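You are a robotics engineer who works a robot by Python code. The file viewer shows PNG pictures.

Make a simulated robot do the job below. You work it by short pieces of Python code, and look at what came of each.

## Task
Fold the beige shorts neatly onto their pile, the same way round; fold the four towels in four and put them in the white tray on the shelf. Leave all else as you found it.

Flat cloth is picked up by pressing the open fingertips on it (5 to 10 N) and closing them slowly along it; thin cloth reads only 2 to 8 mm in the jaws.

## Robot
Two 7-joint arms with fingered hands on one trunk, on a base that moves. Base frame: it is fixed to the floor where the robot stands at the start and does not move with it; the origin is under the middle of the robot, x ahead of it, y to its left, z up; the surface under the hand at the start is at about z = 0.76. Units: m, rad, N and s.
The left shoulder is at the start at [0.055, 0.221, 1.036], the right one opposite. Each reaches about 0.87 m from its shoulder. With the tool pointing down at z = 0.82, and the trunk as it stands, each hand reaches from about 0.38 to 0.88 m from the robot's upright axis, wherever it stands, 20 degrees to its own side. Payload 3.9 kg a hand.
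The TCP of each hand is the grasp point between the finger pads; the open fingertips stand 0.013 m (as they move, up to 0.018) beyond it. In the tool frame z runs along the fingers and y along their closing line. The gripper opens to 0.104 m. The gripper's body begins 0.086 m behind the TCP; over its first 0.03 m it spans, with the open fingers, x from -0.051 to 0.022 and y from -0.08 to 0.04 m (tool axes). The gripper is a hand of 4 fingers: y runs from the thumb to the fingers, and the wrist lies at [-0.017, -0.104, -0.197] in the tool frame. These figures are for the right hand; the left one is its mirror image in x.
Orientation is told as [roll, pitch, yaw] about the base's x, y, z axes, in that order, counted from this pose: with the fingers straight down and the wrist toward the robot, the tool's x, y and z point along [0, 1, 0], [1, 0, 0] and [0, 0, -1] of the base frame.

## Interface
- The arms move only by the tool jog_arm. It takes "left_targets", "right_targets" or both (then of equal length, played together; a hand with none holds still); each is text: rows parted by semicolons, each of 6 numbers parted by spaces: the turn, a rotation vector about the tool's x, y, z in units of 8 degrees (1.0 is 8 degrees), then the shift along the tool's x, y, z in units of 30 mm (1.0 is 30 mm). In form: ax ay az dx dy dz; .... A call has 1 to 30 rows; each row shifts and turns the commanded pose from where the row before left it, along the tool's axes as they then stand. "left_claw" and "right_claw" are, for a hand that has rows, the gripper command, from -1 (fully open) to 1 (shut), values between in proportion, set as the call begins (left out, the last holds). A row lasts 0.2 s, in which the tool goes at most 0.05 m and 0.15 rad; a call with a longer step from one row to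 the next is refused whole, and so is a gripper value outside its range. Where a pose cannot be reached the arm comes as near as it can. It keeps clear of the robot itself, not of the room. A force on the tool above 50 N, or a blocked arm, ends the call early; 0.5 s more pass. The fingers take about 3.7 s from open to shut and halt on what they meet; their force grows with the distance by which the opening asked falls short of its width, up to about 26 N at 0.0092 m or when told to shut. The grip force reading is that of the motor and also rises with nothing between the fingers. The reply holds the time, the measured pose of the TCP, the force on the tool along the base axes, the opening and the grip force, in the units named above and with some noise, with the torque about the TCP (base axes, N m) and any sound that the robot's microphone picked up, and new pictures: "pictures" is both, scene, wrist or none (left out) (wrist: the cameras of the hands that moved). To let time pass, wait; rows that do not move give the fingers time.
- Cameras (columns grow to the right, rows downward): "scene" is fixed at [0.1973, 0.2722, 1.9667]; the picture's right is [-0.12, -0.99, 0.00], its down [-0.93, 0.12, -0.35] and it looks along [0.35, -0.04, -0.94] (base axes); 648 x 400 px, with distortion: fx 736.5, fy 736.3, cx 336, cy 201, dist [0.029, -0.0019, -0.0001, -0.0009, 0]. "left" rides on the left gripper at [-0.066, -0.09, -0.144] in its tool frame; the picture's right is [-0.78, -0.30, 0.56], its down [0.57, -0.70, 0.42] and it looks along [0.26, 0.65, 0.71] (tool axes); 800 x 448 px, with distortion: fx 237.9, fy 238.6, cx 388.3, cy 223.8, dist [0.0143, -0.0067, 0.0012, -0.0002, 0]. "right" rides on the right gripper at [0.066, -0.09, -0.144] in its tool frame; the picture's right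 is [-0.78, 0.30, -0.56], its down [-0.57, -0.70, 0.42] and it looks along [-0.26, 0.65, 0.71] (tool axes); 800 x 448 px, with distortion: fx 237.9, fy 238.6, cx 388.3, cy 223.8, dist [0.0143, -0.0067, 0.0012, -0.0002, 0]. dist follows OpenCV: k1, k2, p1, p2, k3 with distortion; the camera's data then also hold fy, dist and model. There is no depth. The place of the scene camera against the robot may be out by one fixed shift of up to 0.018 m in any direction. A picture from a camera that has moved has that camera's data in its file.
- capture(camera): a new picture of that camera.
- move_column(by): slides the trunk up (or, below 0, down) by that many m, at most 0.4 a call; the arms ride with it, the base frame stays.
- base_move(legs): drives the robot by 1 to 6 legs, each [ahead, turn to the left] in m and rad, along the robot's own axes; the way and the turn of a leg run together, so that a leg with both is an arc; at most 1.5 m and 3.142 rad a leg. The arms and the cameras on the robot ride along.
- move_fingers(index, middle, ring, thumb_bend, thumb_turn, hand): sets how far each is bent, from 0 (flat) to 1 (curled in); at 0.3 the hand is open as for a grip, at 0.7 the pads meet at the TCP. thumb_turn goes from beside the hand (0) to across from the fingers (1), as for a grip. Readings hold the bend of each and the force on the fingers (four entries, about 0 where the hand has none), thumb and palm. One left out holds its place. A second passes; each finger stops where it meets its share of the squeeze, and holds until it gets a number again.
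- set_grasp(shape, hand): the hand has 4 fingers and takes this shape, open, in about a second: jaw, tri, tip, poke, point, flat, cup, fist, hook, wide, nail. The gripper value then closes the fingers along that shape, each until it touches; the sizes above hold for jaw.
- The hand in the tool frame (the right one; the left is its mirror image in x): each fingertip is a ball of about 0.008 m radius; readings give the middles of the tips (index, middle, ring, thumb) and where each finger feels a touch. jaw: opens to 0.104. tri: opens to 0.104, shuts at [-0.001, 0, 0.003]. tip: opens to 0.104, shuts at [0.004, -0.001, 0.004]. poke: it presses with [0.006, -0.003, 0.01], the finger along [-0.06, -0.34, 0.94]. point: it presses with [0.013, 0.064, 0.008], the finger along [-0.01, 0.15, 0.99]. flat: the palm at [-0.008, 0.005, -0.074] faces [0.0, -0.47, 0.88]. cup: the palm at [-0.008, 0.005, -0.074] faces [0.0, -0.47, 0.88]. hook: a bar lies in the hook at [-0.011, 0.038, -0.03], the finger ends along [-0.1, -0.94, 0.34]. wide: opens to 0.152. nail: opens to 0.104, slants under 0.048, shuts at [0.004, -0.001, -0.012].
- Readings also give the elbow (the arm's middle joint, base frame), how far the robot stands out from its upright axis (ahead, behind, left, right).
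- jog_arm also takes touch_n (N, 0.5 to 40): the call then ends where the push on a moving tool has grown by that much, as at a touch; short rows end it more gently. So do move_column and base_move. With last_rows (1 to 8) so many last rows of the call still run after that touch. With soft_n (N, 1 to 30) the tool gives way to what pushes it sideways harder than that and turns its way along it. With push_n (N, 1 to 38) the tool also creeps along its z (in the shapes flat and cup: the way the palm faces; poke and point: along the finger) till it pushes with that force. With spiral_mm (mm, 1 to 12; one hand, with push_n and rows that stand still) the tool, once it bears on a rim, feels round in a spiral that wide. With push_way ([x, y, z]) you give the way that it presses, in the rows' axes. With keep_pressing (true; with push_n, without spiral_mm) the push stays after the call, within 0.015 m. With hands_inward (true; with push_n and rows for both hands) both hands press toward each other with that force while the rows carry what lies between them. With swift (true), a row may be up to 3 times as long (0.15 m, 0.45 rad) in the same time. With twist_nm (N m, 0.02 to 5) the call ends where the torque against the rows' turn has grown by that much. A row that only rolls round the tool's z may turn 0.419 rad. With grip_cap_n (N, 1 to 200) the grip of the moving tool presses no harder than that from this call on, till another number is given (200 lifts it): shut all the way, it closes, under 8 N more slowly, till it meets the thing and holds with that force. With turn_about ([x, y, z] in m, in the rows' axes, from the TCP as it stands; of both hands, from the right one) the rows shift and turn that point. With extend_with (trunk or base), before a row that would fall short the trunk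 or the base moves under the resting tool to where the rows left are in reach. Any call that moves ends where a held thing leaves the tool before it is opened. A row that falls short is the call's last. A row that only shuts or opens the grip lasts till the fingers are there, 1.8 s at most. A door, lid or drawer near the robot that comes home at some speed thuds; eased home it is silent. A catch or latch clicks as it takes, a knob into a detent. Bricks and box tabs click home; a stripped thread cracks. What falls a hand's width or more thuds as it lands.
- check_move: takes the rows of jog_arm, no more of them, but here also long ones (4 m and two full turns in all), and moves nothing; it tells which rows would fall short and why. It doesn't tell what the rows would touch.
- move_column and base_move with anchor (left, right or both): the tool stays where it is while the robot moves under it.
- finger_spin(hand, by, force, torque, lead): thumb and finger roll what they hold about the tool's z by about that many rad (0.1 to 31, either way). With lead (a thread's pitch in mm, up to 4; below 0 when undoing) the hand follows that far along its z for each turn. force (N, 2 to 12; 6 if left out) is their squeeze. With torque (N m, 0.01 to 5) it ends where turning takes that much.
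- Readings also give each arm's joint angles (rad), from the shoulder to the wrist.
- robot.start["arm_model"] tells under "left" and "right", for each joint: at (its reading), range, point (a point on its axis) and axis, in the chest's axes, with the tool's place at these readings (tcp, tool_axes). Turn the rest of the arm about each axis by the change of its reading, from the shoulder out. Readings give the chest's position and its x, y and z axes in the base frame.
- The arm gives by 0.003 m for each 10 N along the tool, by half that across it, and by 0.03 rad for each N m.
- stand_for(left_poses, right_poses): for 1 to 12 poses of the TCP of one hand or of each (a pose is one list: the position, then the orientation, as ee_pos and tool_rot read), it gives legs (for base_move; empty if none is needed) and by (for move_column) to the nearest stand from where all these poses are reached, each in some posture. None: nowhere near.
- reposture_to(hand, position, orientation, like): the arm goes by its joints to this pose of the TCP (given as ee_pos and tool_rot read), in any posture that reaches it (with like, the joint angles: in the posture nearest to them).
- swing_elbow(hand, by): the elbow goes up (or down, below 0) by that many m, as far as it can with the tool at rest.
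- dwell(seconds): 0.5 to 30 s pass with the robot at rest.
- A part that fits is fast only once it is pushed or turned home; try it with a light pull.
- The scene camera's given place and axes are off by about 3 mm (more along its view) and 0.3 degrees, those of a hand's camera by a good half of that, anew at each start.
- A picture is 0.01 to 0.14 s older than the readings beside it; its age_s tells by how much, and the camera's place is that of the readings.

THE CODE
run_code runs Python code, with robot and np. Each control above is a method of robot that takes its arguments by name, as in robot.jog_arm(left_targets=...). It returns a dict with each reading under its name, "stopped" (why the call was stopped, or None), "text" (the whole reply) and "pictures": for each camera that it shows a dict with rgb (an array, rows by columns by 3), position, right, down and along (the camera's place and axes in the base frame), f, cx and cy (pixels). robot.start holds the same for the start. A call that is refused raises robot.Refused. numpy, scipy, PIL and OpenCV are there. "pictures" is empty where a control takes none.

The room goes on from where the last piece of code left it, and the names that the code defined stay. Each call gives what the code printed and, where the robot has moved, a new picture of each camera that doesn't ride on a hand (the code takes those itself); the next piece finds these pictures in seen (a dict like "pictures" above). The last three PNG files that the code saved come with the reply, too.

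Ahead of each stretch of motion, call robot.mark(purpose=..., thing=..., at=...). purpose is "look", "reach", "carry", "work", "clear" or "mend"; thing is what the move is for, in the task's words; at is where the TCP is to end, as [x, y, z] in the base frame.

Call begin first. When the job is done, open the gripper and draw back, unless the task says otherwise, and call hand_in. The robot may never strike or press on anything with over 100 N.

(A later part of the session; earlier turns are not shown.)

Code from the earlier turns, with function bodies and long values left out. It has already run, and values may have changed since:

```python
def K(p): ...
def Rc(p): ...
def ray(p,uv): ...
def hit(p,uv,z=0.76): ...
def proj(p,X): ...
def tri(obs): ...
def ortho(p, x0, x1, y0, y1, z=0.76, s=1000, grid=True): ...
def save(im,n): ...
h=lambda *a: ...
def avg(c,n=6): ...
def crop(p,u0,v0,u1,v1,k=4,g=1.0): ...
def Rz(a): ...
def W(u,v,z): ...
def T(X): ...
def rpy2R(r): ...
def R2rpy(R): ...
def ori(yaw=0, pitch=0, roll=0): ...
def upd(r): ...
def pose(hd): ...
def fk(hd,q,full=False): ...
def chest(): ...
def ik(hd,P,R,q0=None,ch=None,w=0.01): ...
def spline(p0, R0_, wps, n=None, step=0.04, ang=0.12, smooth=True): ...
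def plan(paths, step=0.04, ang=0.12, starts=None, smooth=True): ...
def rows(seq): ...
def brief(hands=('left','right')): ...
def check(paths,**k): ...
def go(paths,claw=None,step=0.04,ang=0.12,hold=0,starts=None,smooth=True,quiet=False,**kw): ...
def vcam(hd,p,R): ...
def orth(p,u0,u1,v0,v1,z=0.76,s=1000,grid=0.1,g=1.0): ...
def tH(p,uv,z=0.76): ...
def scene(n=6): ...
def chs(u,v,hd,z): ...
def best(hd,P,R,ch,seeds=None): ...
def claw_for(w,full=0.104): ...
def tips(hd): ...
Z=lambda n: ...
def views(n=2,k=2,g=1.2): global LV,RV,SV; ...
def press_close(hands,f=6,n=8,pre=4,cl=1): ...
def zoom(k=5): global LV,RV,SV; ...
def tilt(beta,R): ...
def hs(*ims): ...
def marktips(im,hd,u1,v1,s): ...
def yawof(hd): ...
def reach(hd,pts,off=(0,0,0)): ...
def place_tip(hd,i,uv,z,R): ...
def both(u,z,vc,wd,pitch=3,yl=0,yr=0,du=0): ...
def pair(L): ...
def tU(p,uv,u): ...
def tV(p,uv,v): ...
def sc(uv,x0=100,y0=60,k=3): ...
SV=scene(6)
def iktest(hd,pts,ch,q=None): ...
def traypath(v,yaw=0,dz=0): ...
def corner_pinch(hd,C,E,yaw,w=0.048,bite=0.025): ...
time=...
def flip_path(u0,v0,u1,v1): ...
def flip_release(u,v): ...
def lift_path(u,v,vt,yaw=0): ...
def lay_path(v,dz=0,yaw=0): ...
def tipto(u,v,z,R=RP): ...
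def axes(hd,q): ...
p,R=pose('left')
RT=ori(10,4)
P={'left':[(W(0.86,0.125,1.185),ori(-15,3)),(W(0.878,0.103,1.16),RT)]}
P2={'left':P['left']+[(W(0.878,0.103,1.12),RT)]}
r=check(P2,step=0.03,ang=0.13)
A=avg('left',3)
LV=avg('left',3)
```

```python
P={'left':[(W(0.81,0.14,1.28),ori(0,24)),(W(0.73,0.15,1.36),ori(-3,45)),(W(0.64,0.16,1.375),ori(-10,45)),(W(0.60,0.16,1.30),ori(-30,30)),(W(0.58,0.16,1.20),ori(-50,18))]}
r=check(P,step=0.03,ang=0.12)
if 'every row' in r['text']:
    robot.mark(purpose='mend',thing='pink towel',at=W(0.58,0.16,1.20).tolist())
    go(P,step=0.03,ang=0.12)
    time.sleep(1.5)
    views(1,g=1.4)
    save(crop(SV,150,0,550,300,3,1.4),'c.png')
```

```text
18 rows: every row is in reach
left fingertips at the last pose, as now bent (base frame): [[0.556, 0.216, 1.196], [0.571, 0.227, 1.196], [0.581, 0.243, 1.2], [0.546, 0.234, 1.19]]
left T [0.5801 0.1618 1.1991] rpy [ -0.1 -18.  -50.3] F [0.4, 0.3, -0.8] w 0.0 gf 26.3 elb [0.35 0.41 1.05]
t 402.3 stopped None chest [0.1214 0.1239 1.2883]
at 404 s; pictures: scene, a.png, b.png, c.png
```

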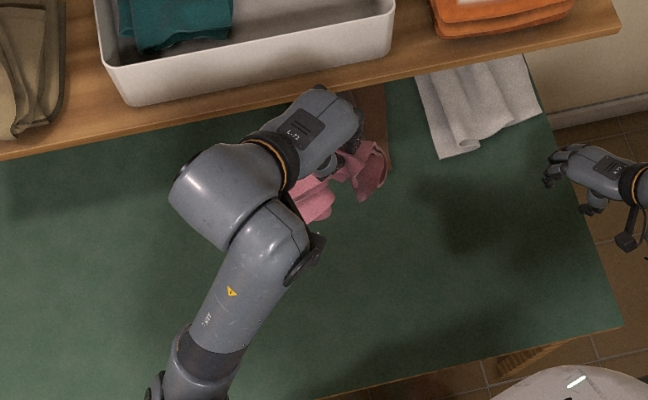

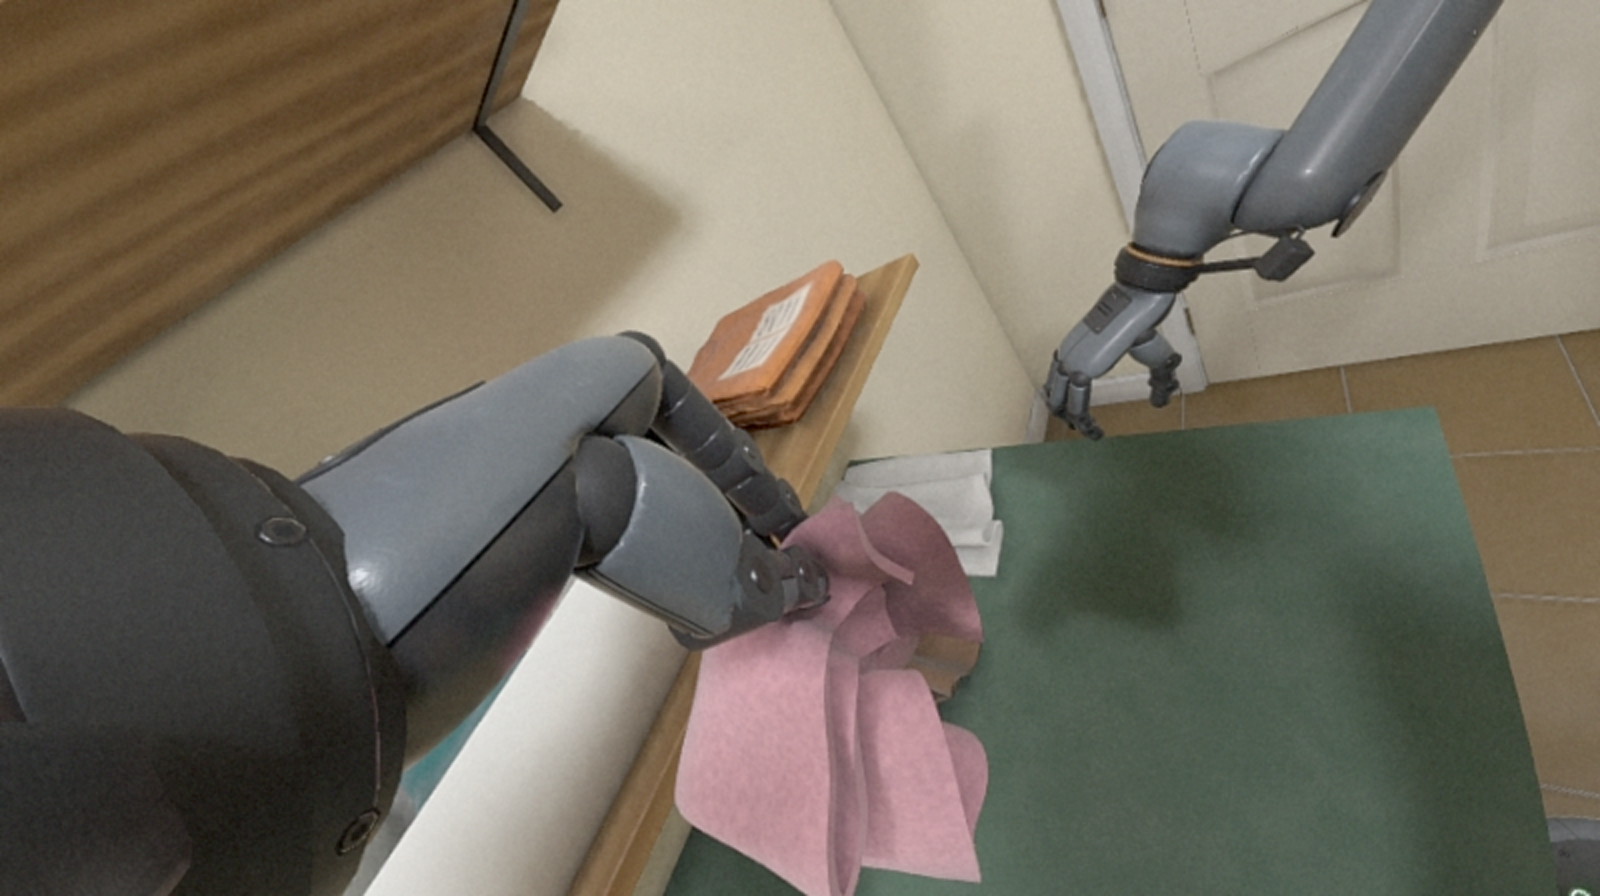

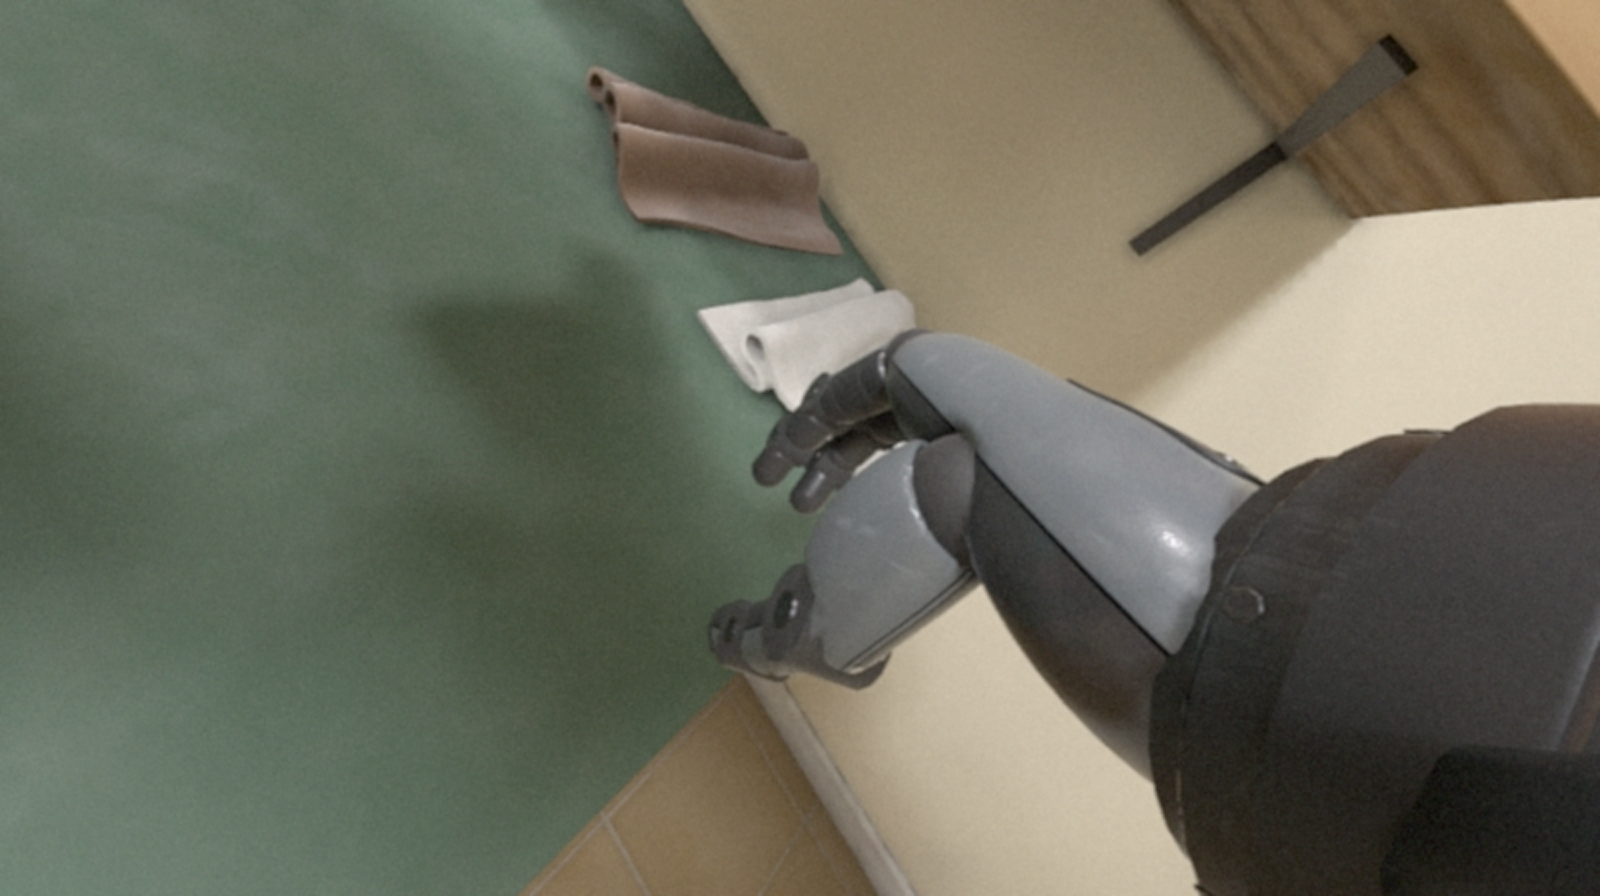

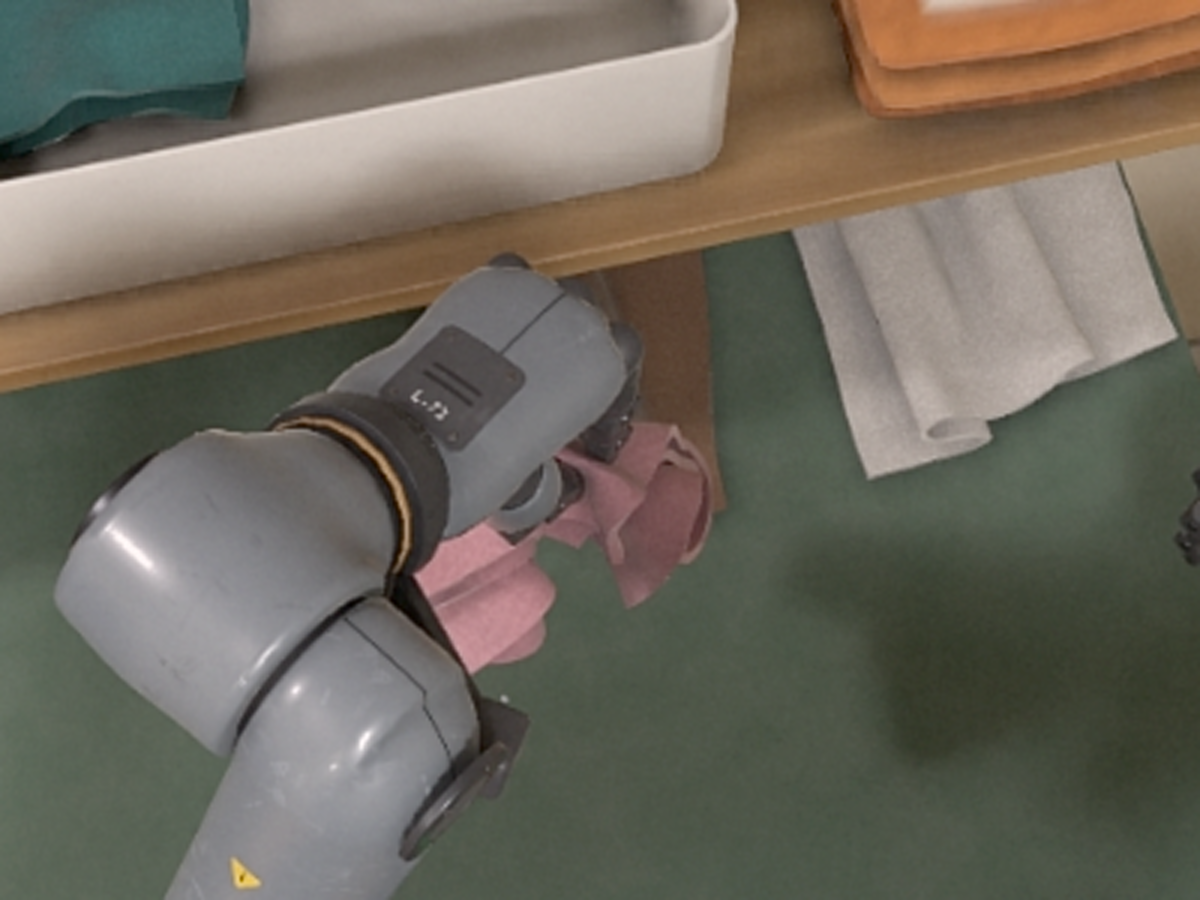

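```python
import inspect
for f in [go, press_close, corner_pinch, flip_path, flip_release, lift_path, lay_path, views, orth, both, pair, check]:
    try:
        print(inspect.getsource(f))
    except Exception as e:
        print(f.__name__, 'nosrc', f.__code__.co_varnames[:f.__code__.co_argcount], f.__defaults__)
brief(['left','right'])
views(3,2,1.0) if False else None
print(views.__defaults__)
```

```text
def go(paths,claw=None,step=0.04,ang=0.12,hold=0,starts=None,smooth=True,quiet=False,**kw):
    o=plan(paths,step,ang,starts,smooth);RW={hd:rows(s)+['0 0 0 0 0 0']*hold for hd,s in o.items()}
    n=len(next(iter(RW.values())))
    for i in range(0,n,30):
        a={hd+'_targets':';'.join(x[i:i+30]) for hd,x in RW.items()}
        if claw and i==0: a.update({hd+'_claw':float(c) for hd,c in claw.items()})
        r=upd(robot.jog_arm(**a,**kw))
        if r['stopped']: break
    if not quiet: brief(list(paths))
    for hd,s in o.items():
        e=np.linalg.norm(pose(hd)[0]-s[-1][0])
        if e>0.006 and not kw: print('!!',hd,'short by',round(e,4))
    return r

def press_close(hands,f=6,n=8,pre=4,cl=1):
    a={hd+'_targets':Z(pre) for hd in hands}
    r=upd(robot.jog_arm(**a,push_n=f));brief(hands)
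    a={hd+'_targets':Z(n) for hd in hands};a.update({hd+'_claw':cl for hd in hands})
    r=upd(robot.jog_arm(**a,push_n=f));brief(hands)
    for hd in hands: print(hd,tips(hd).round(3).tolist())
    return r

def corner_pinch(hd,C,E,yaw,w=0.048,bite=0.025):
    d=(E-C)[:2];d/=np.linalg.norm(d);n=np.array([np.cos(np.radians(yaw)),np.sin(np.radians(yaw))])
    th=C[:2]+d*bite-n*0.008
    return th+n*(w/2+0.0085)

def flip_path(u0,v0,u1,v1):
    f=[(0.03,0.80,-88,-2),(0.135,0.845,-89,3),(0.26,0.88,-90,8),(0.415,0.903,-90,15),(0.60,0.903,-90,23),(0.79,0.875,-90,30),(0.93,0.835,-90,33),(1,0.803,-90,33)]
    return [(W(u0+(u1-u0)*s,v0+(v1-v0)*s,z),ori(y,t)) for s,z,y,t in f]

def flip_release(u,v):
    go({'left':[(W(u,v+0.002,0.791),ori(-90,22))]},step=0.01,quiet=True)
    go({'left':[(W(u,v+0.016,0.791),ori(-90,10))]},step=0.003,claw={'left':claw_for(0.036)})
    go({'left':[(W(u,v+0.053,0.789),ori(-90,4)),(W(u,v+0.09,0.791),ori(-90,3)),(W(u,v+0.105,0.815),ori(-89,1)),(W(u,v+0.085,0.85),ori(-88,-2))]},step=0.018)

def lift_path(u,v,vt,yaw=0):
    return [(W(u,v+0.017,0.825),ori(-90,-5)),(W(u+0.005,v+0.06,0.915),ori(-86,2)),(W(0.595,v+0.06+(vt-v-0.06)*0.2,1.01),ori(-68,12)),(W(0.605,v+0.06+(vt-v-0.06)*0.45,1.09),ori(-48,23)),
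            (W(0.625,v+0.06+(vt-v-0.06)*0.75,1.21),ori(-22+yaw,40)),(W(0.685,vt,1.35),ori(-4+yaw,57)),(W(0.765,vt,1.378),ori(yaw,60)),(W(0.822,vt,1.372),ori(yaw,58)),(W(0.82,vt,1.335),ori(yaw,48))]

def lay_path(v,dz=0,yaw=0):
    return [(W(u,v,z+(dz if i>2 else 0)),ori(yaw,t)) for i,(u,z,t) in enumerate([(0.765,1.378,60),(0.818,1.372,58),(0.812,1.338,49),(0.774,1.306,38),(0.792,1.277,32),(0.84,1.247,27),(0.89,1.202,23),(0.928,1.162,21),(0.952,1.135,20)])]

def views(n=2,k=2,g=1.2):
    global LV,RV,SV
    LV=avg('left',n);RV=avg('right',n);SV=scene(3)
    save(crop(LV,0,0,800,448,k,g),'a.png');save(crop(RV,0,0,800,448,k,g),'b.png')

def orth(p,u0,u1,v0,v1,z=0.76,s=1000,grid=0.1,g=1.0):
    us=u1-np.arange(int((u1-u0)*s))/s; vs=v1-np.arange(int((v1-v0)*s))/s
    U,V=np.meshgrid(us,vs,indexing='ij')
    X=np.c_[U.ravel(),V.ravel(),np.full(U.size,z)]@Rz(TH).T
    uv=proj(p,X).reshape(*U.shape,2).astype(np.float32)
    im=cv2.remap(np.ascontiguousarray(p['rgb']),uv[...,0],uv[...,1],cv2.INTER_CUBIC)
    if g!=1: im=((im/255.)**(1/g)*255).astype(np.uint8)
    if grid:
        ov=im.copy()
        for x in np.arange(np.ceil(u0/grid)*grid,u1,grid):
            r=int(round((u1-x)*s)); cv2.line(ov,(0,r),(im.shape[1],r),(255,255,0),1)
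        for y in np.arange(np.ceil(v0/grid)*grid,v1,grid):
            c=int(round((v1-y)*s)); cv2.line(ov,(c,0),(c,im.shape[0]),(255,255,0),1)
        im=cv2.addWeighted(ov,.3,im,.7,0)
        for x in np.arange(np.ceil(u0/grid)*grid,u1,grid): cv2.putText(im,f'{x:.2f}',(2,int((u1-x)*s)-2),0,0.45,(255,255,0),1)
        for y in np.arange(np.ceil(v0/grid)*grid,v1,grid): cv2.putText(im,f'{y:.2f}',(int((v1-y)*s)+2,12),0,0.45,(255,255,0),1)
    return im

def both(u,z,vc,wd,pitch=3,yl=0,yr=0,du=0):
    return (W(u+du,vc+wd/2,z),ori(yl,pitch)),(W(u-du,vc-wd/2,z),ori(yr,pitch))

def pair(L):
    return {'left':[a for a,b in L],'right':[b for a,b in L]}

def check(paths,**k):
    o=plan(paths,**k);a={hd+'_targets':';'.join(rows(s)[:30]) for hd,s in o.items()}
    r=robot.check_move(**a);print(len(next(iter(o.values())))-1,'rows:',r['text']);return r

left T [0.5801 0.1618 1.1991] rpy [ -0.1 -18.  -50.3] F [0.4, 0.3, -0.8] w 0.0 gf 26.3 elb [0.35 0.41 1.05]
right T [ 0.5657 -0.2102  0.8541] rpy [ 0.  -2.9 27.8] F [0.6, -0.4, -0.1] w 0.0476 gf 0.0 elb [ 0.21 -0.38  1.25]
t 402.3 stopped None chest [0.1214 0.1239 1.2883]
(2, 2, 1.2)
at 404 s; pictures: none, as the robot has not moved
```

```python
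views(3,2,1.2)
save(crop(SV,0,0,648,400,2,1.1),'c.png')
```

```text
at 407 s; pictures: a.png, b.png, c.png
```

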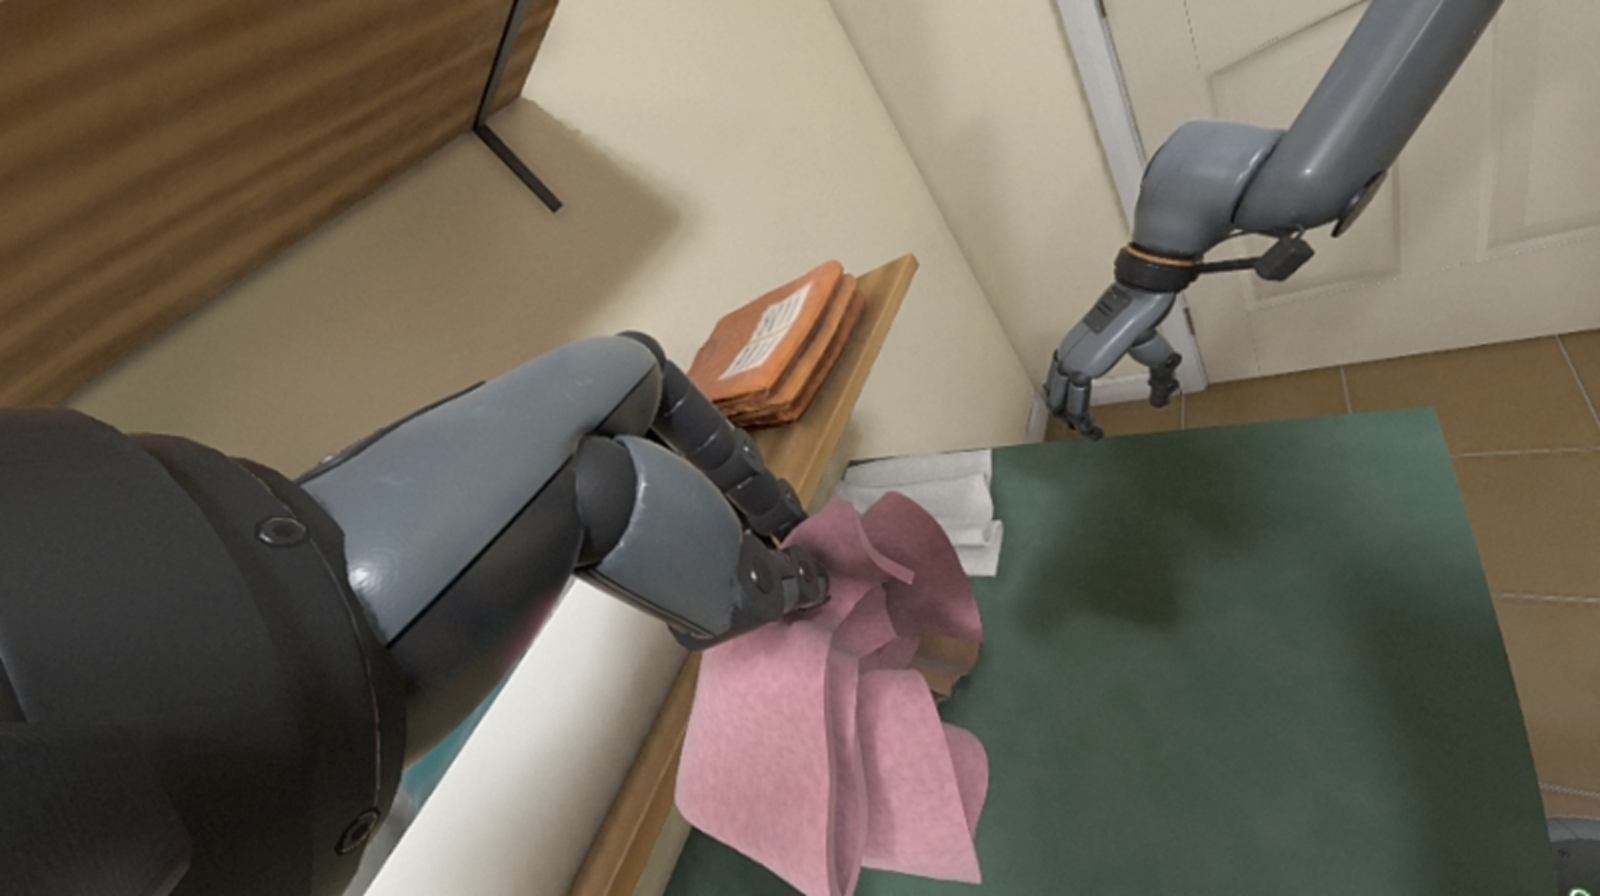

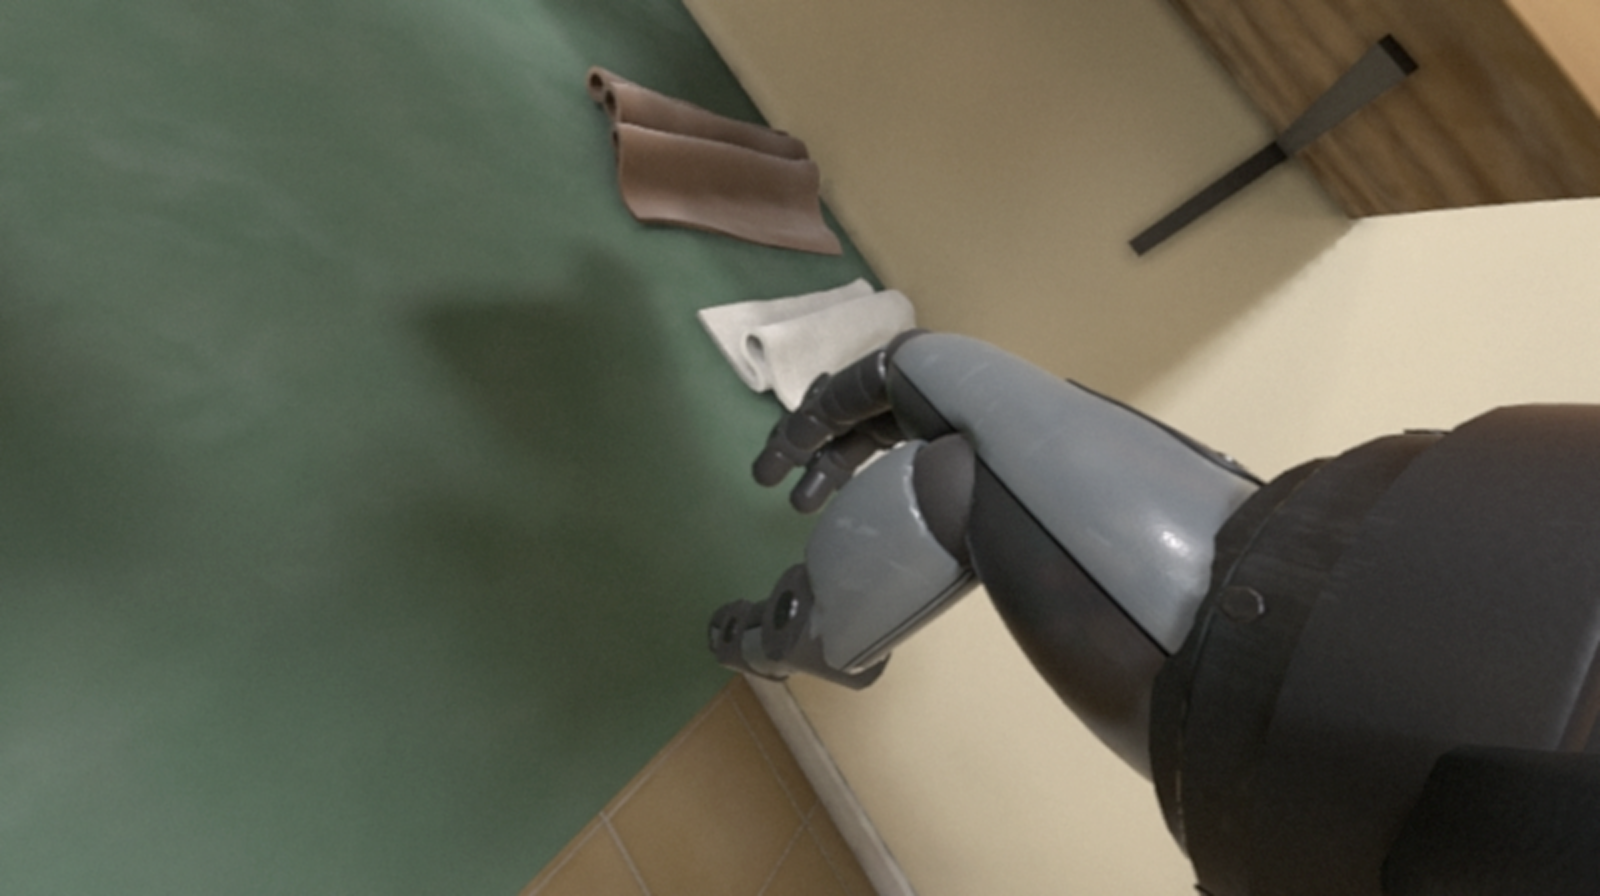

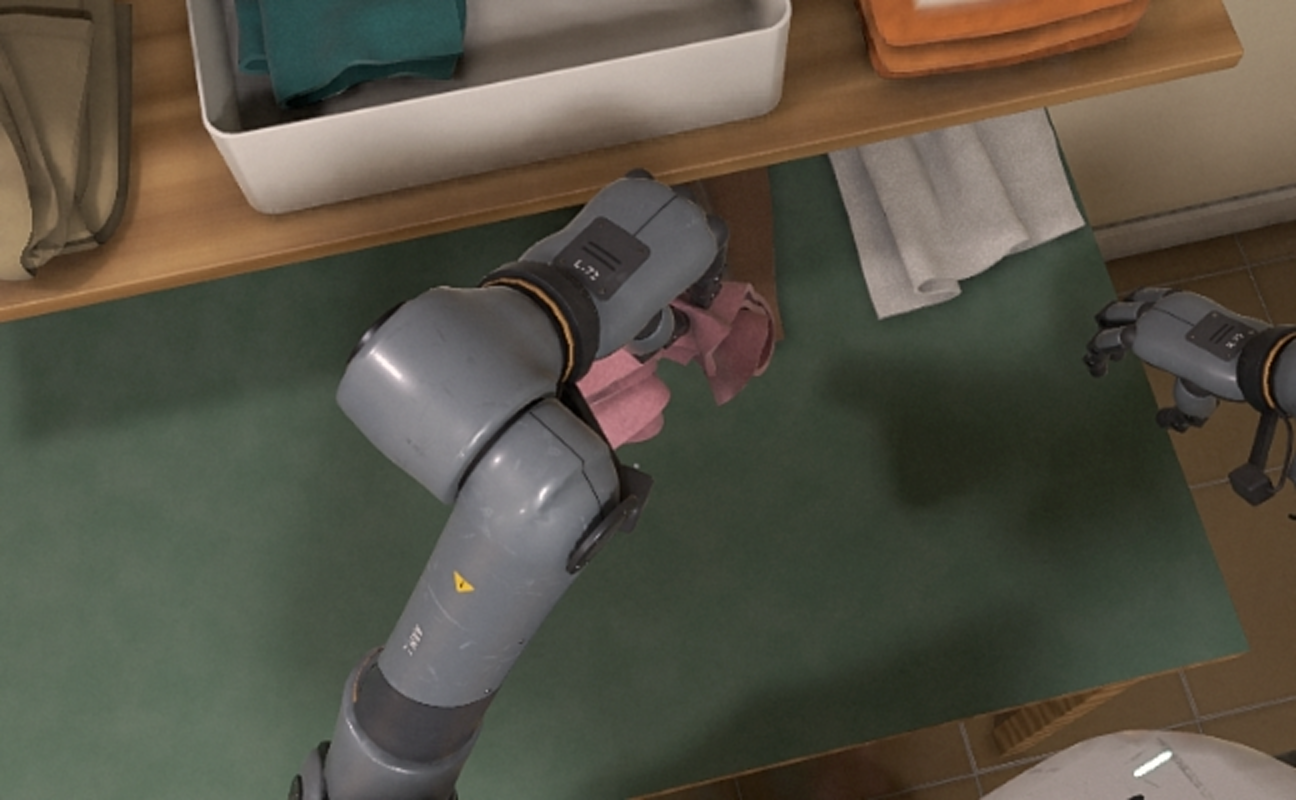

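```python
robot.mark(purpose='mend',thing='pink towel',at=list(W(0.55,0.37,0.795)))
P=[(W(0.565,0.125,1.10),ori(-68,8)),(W(0.555,0.11,1.0),ori(-84,2)),(W(0.55,0.16,0.92),ori(-90,5)),(W(0.55,0.25,0.85),ori(-90,10)),(W(0.55,0.33,0.81),ori(-90,12)),(W(0.55,0.37,0.795),ori(-90,12))]
r=check({'left':P},step=0.03)
if 'every row' in r['text']:
    go({'left':P},step=0.03)
    views(2,2,1.2); save(crop(SV,0,0,648,400,2,1.1),'c.png')
```

```text
19 rows: every row is in reach
left fingertips at the last pose, as now bent (base frame): [[0.5, 0.424, 0.793], [0.518, 0.426, 0.792], [0.536, 0.431, 0.796], [0.502, 0.443, 0.789]]
left T [0.5504 0.3697 0.7975] rpy [  0.3 -12.3 -89.9] F [0.0, -2.8, 2.8] w 0.0 gf 25.9 elb [0.22 0.51 1.05]
t 410.8 stopped None chest [0.1208 0.1233 1.2878]
at 411 s; pictures: scene, a.png, b.png, c.png
```

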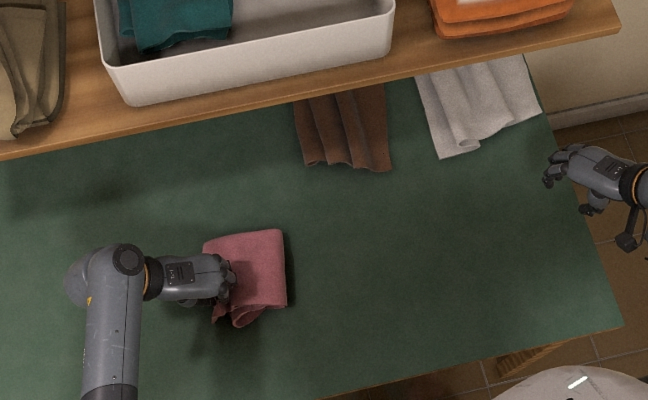

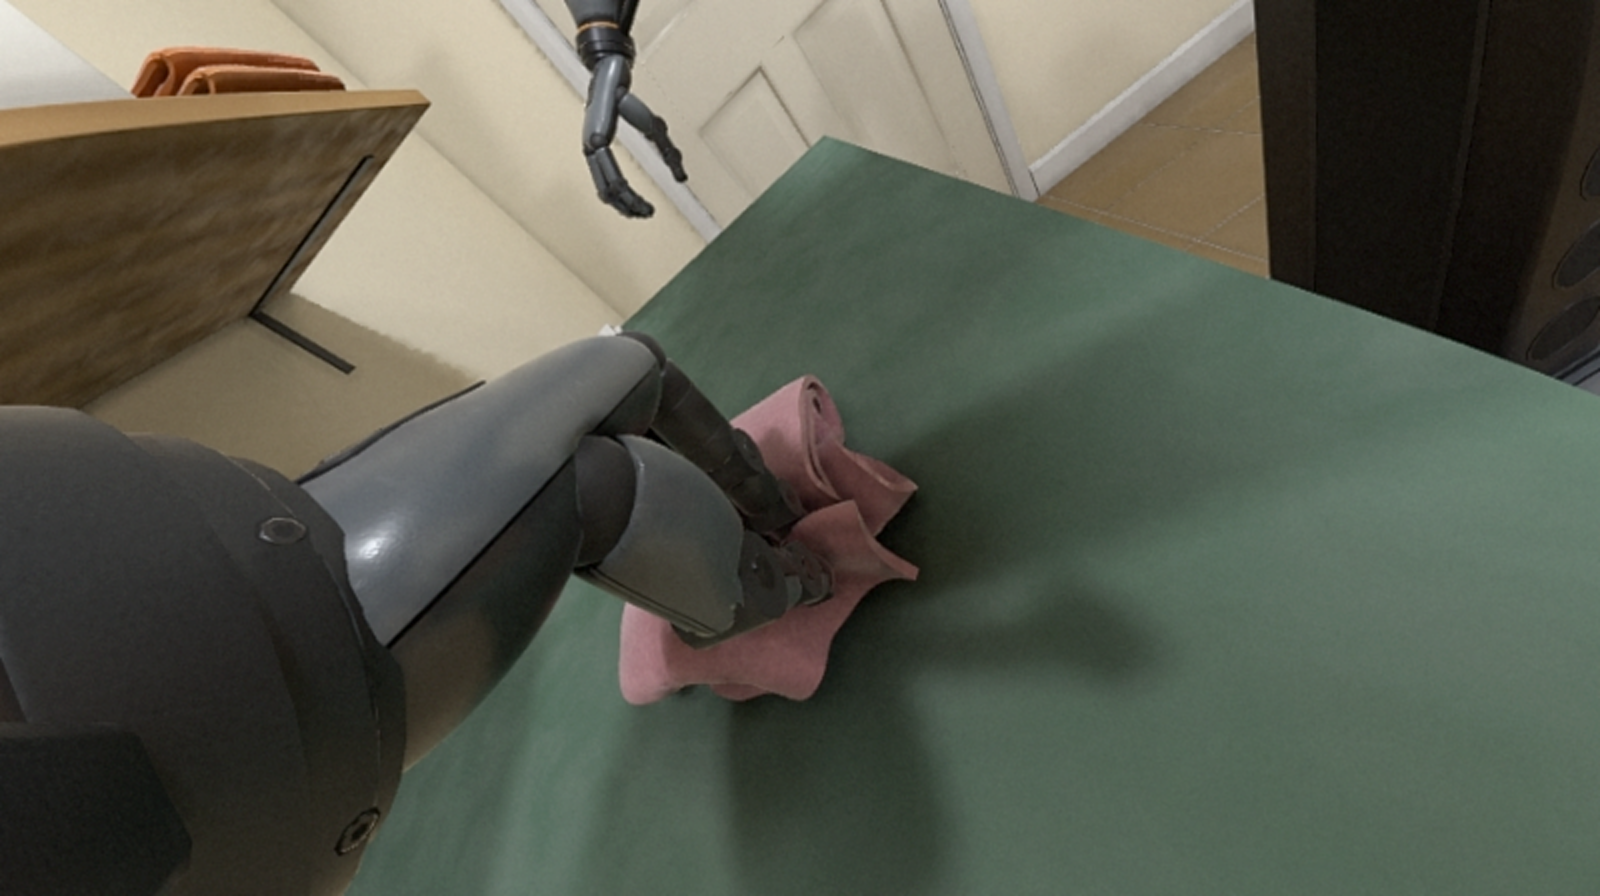

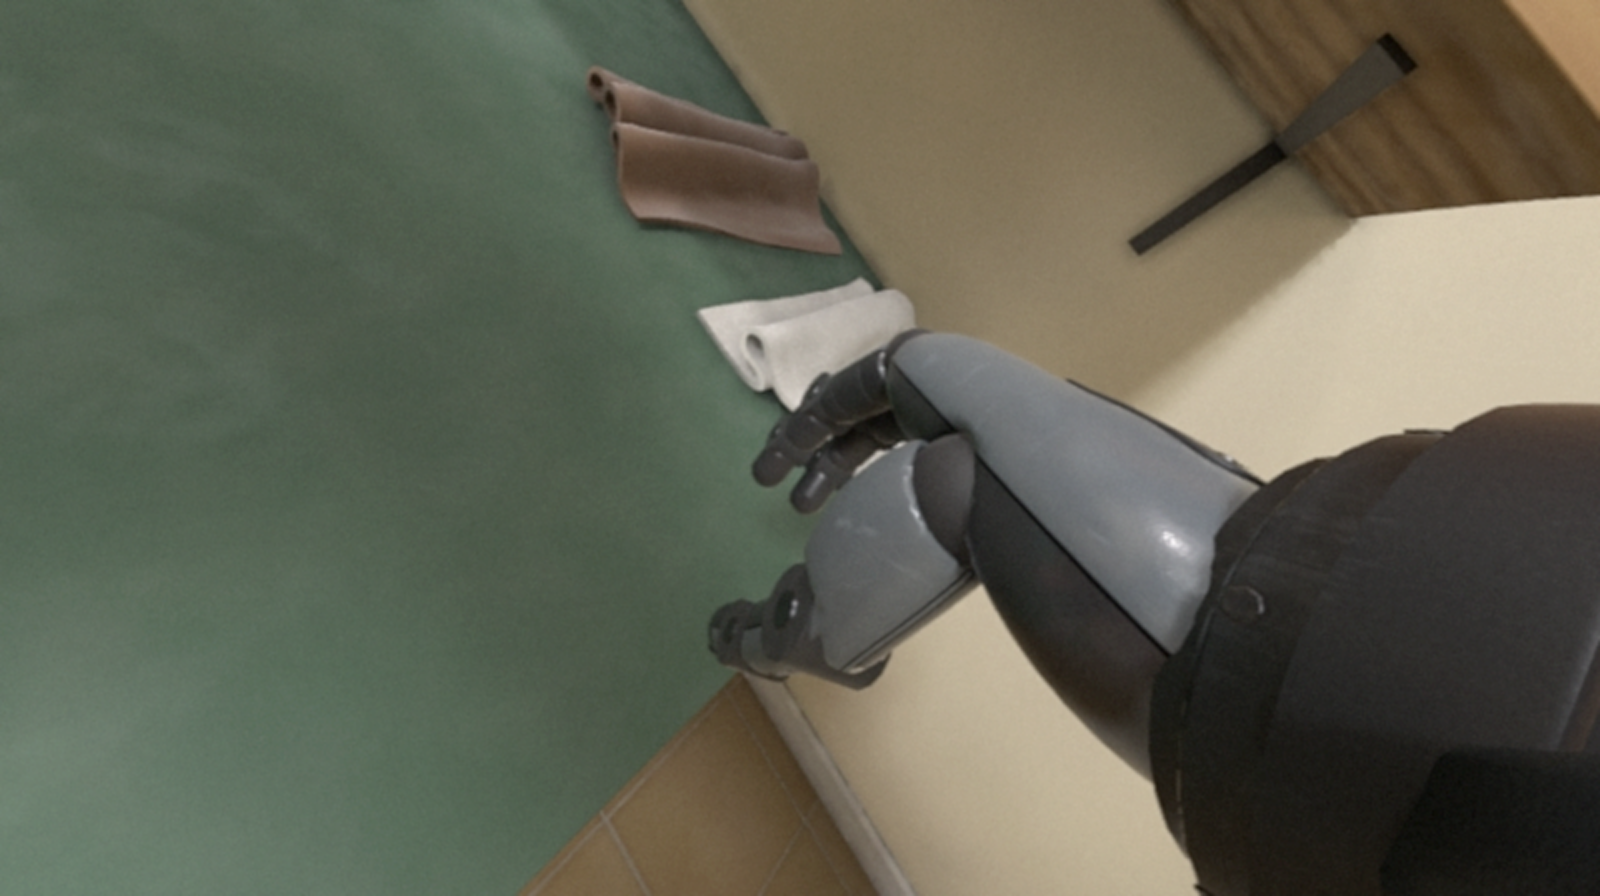

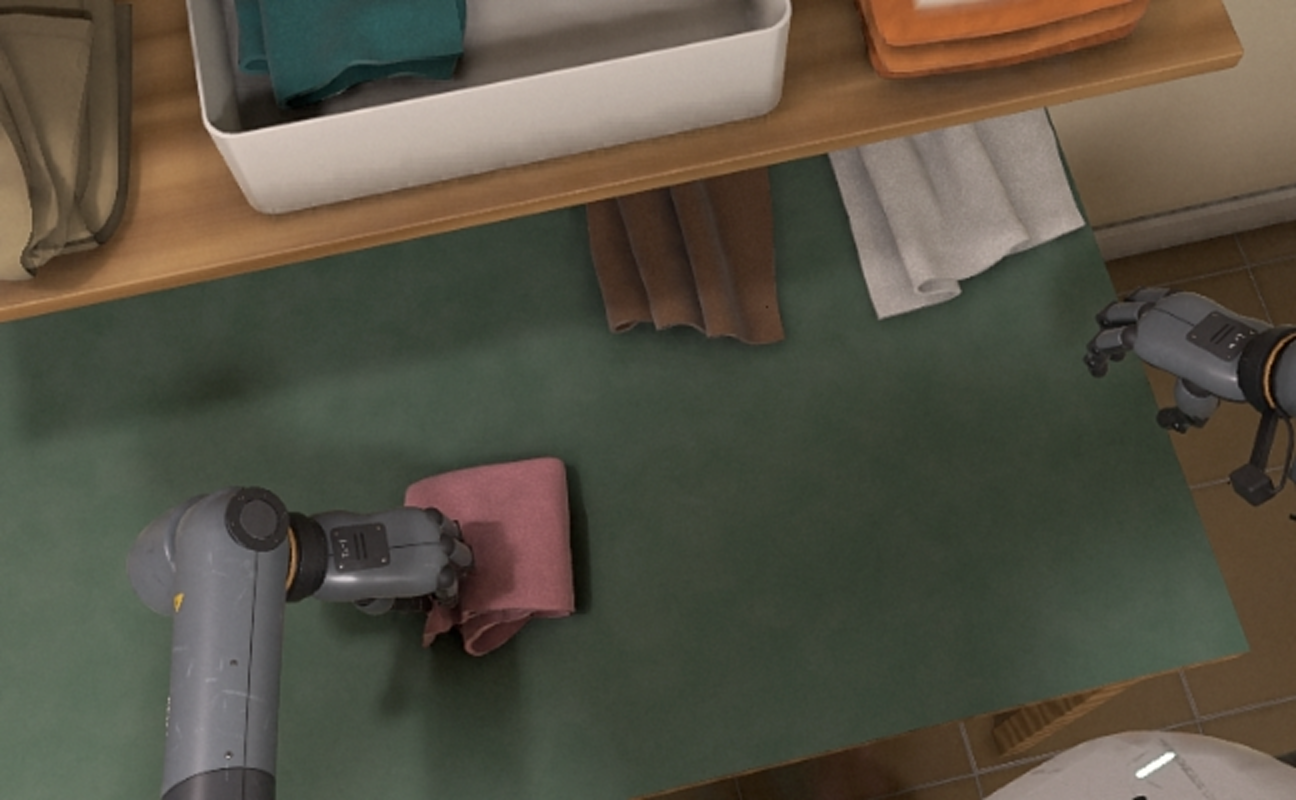

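```python
robot.mark(purpose='clear',thing='pink towel',at=list(W(0.53,0.46,0.87)))
go({'left':[(W(0.55,0.376,0.799),ori(-90,8))]},step=0.0012,claw={'left':claw_for(0.045)})
go({'left':[(W(0.55,0.39,0.83),ori(-88,4)),(W(0.535,0.44,0.865),ori(-80,2))]},step=0.02)
views(2,2,1.2); save(orth(SV,0.40,0.75,0.15,0.55,0.77,2000,0.05,1.3),'b.png')
```

```text
left T [0.5502 0.3762 0.7979] rpy [ -0.3  -7.7 -89.9] F [-0.4, -0.3, 0.3] w 0.0481 gf 0.0 elb [0.22 0.52 1.06]
t 412.4 stopped None chest [0.1212 0.1236 1.2878]
left T [0.5341 0.4403 0.8652] rpy [  0.2  -1.9 -79.9] F [0.1, 0.1, -0.6] w 0.0449 gf 0.0 elb [0.18 0.55 1.08]
t 413.9 stopped None chest [0.121  0.1242 1.2879]
at 414 s; pictures: scene, a.png, b.png
```

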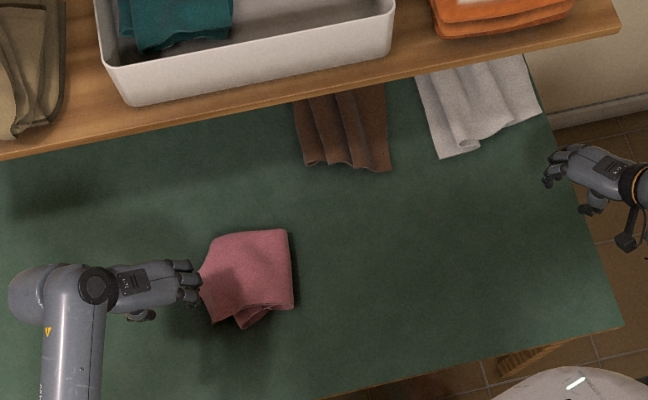

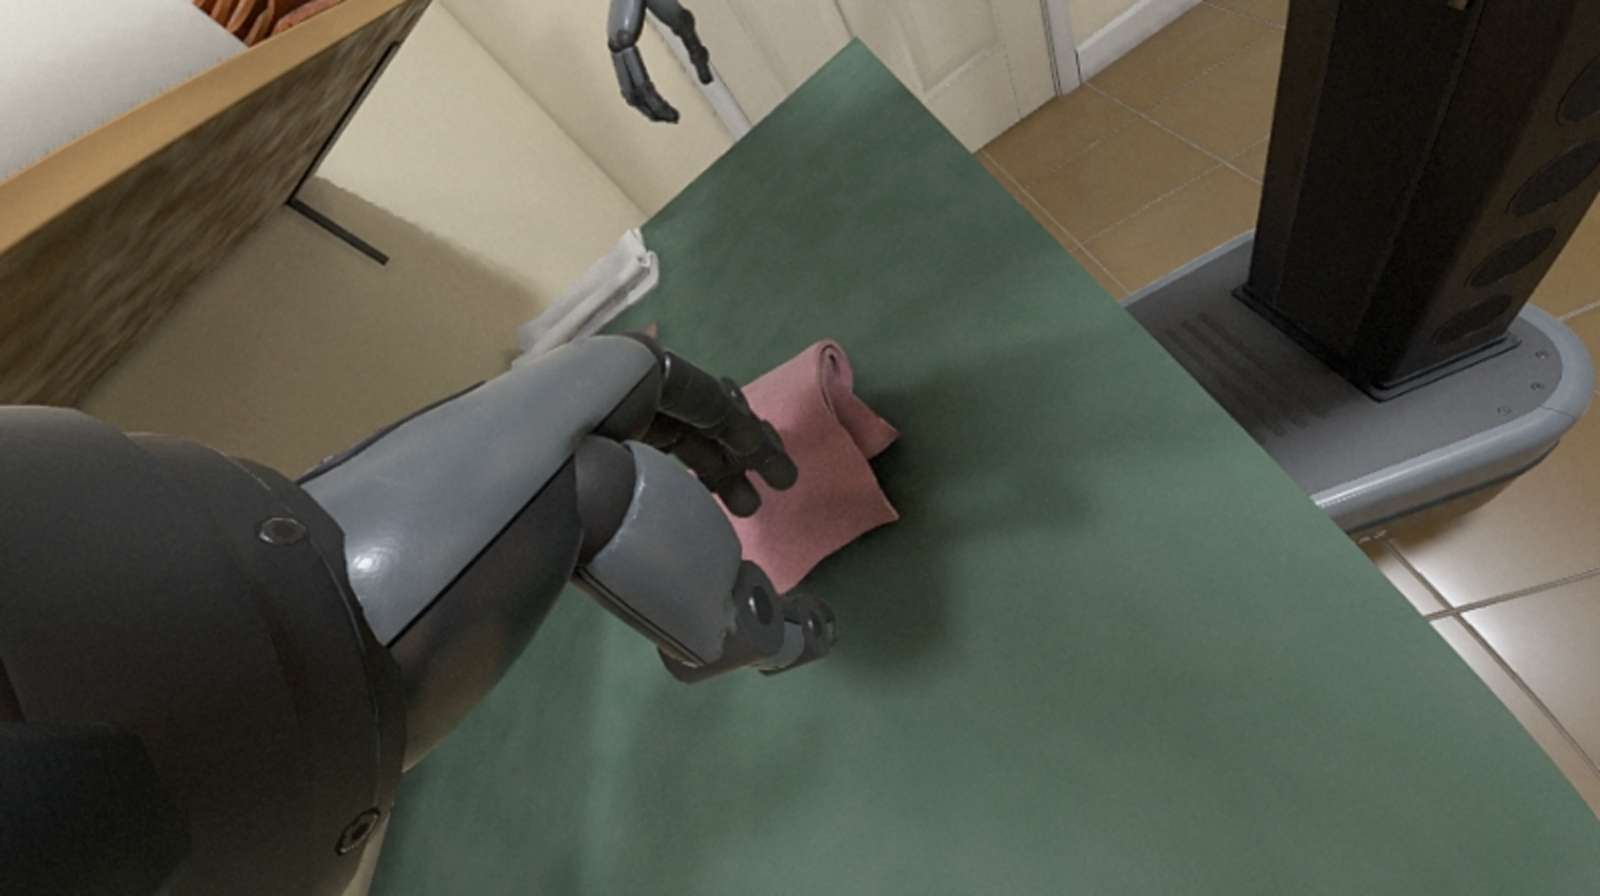

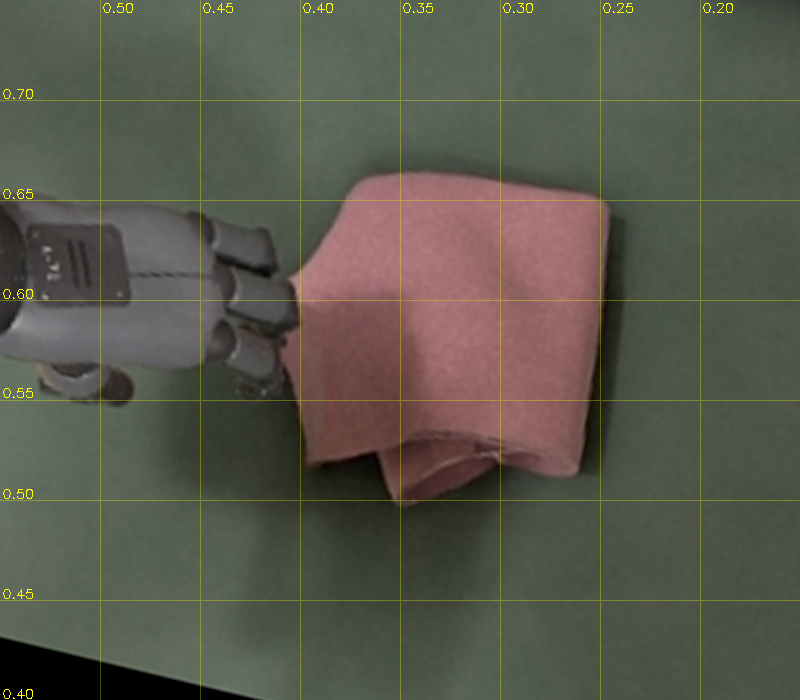

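```python
LV=avg('left',6);SV=scene(6)
save(crop(LV,350,155,470,305,8,1.3),'a.png');save(crop(SV,185,215,315,345,8,1.4),'b.png')
```

```text
at 414 s; pictures: a.png, b.png
```

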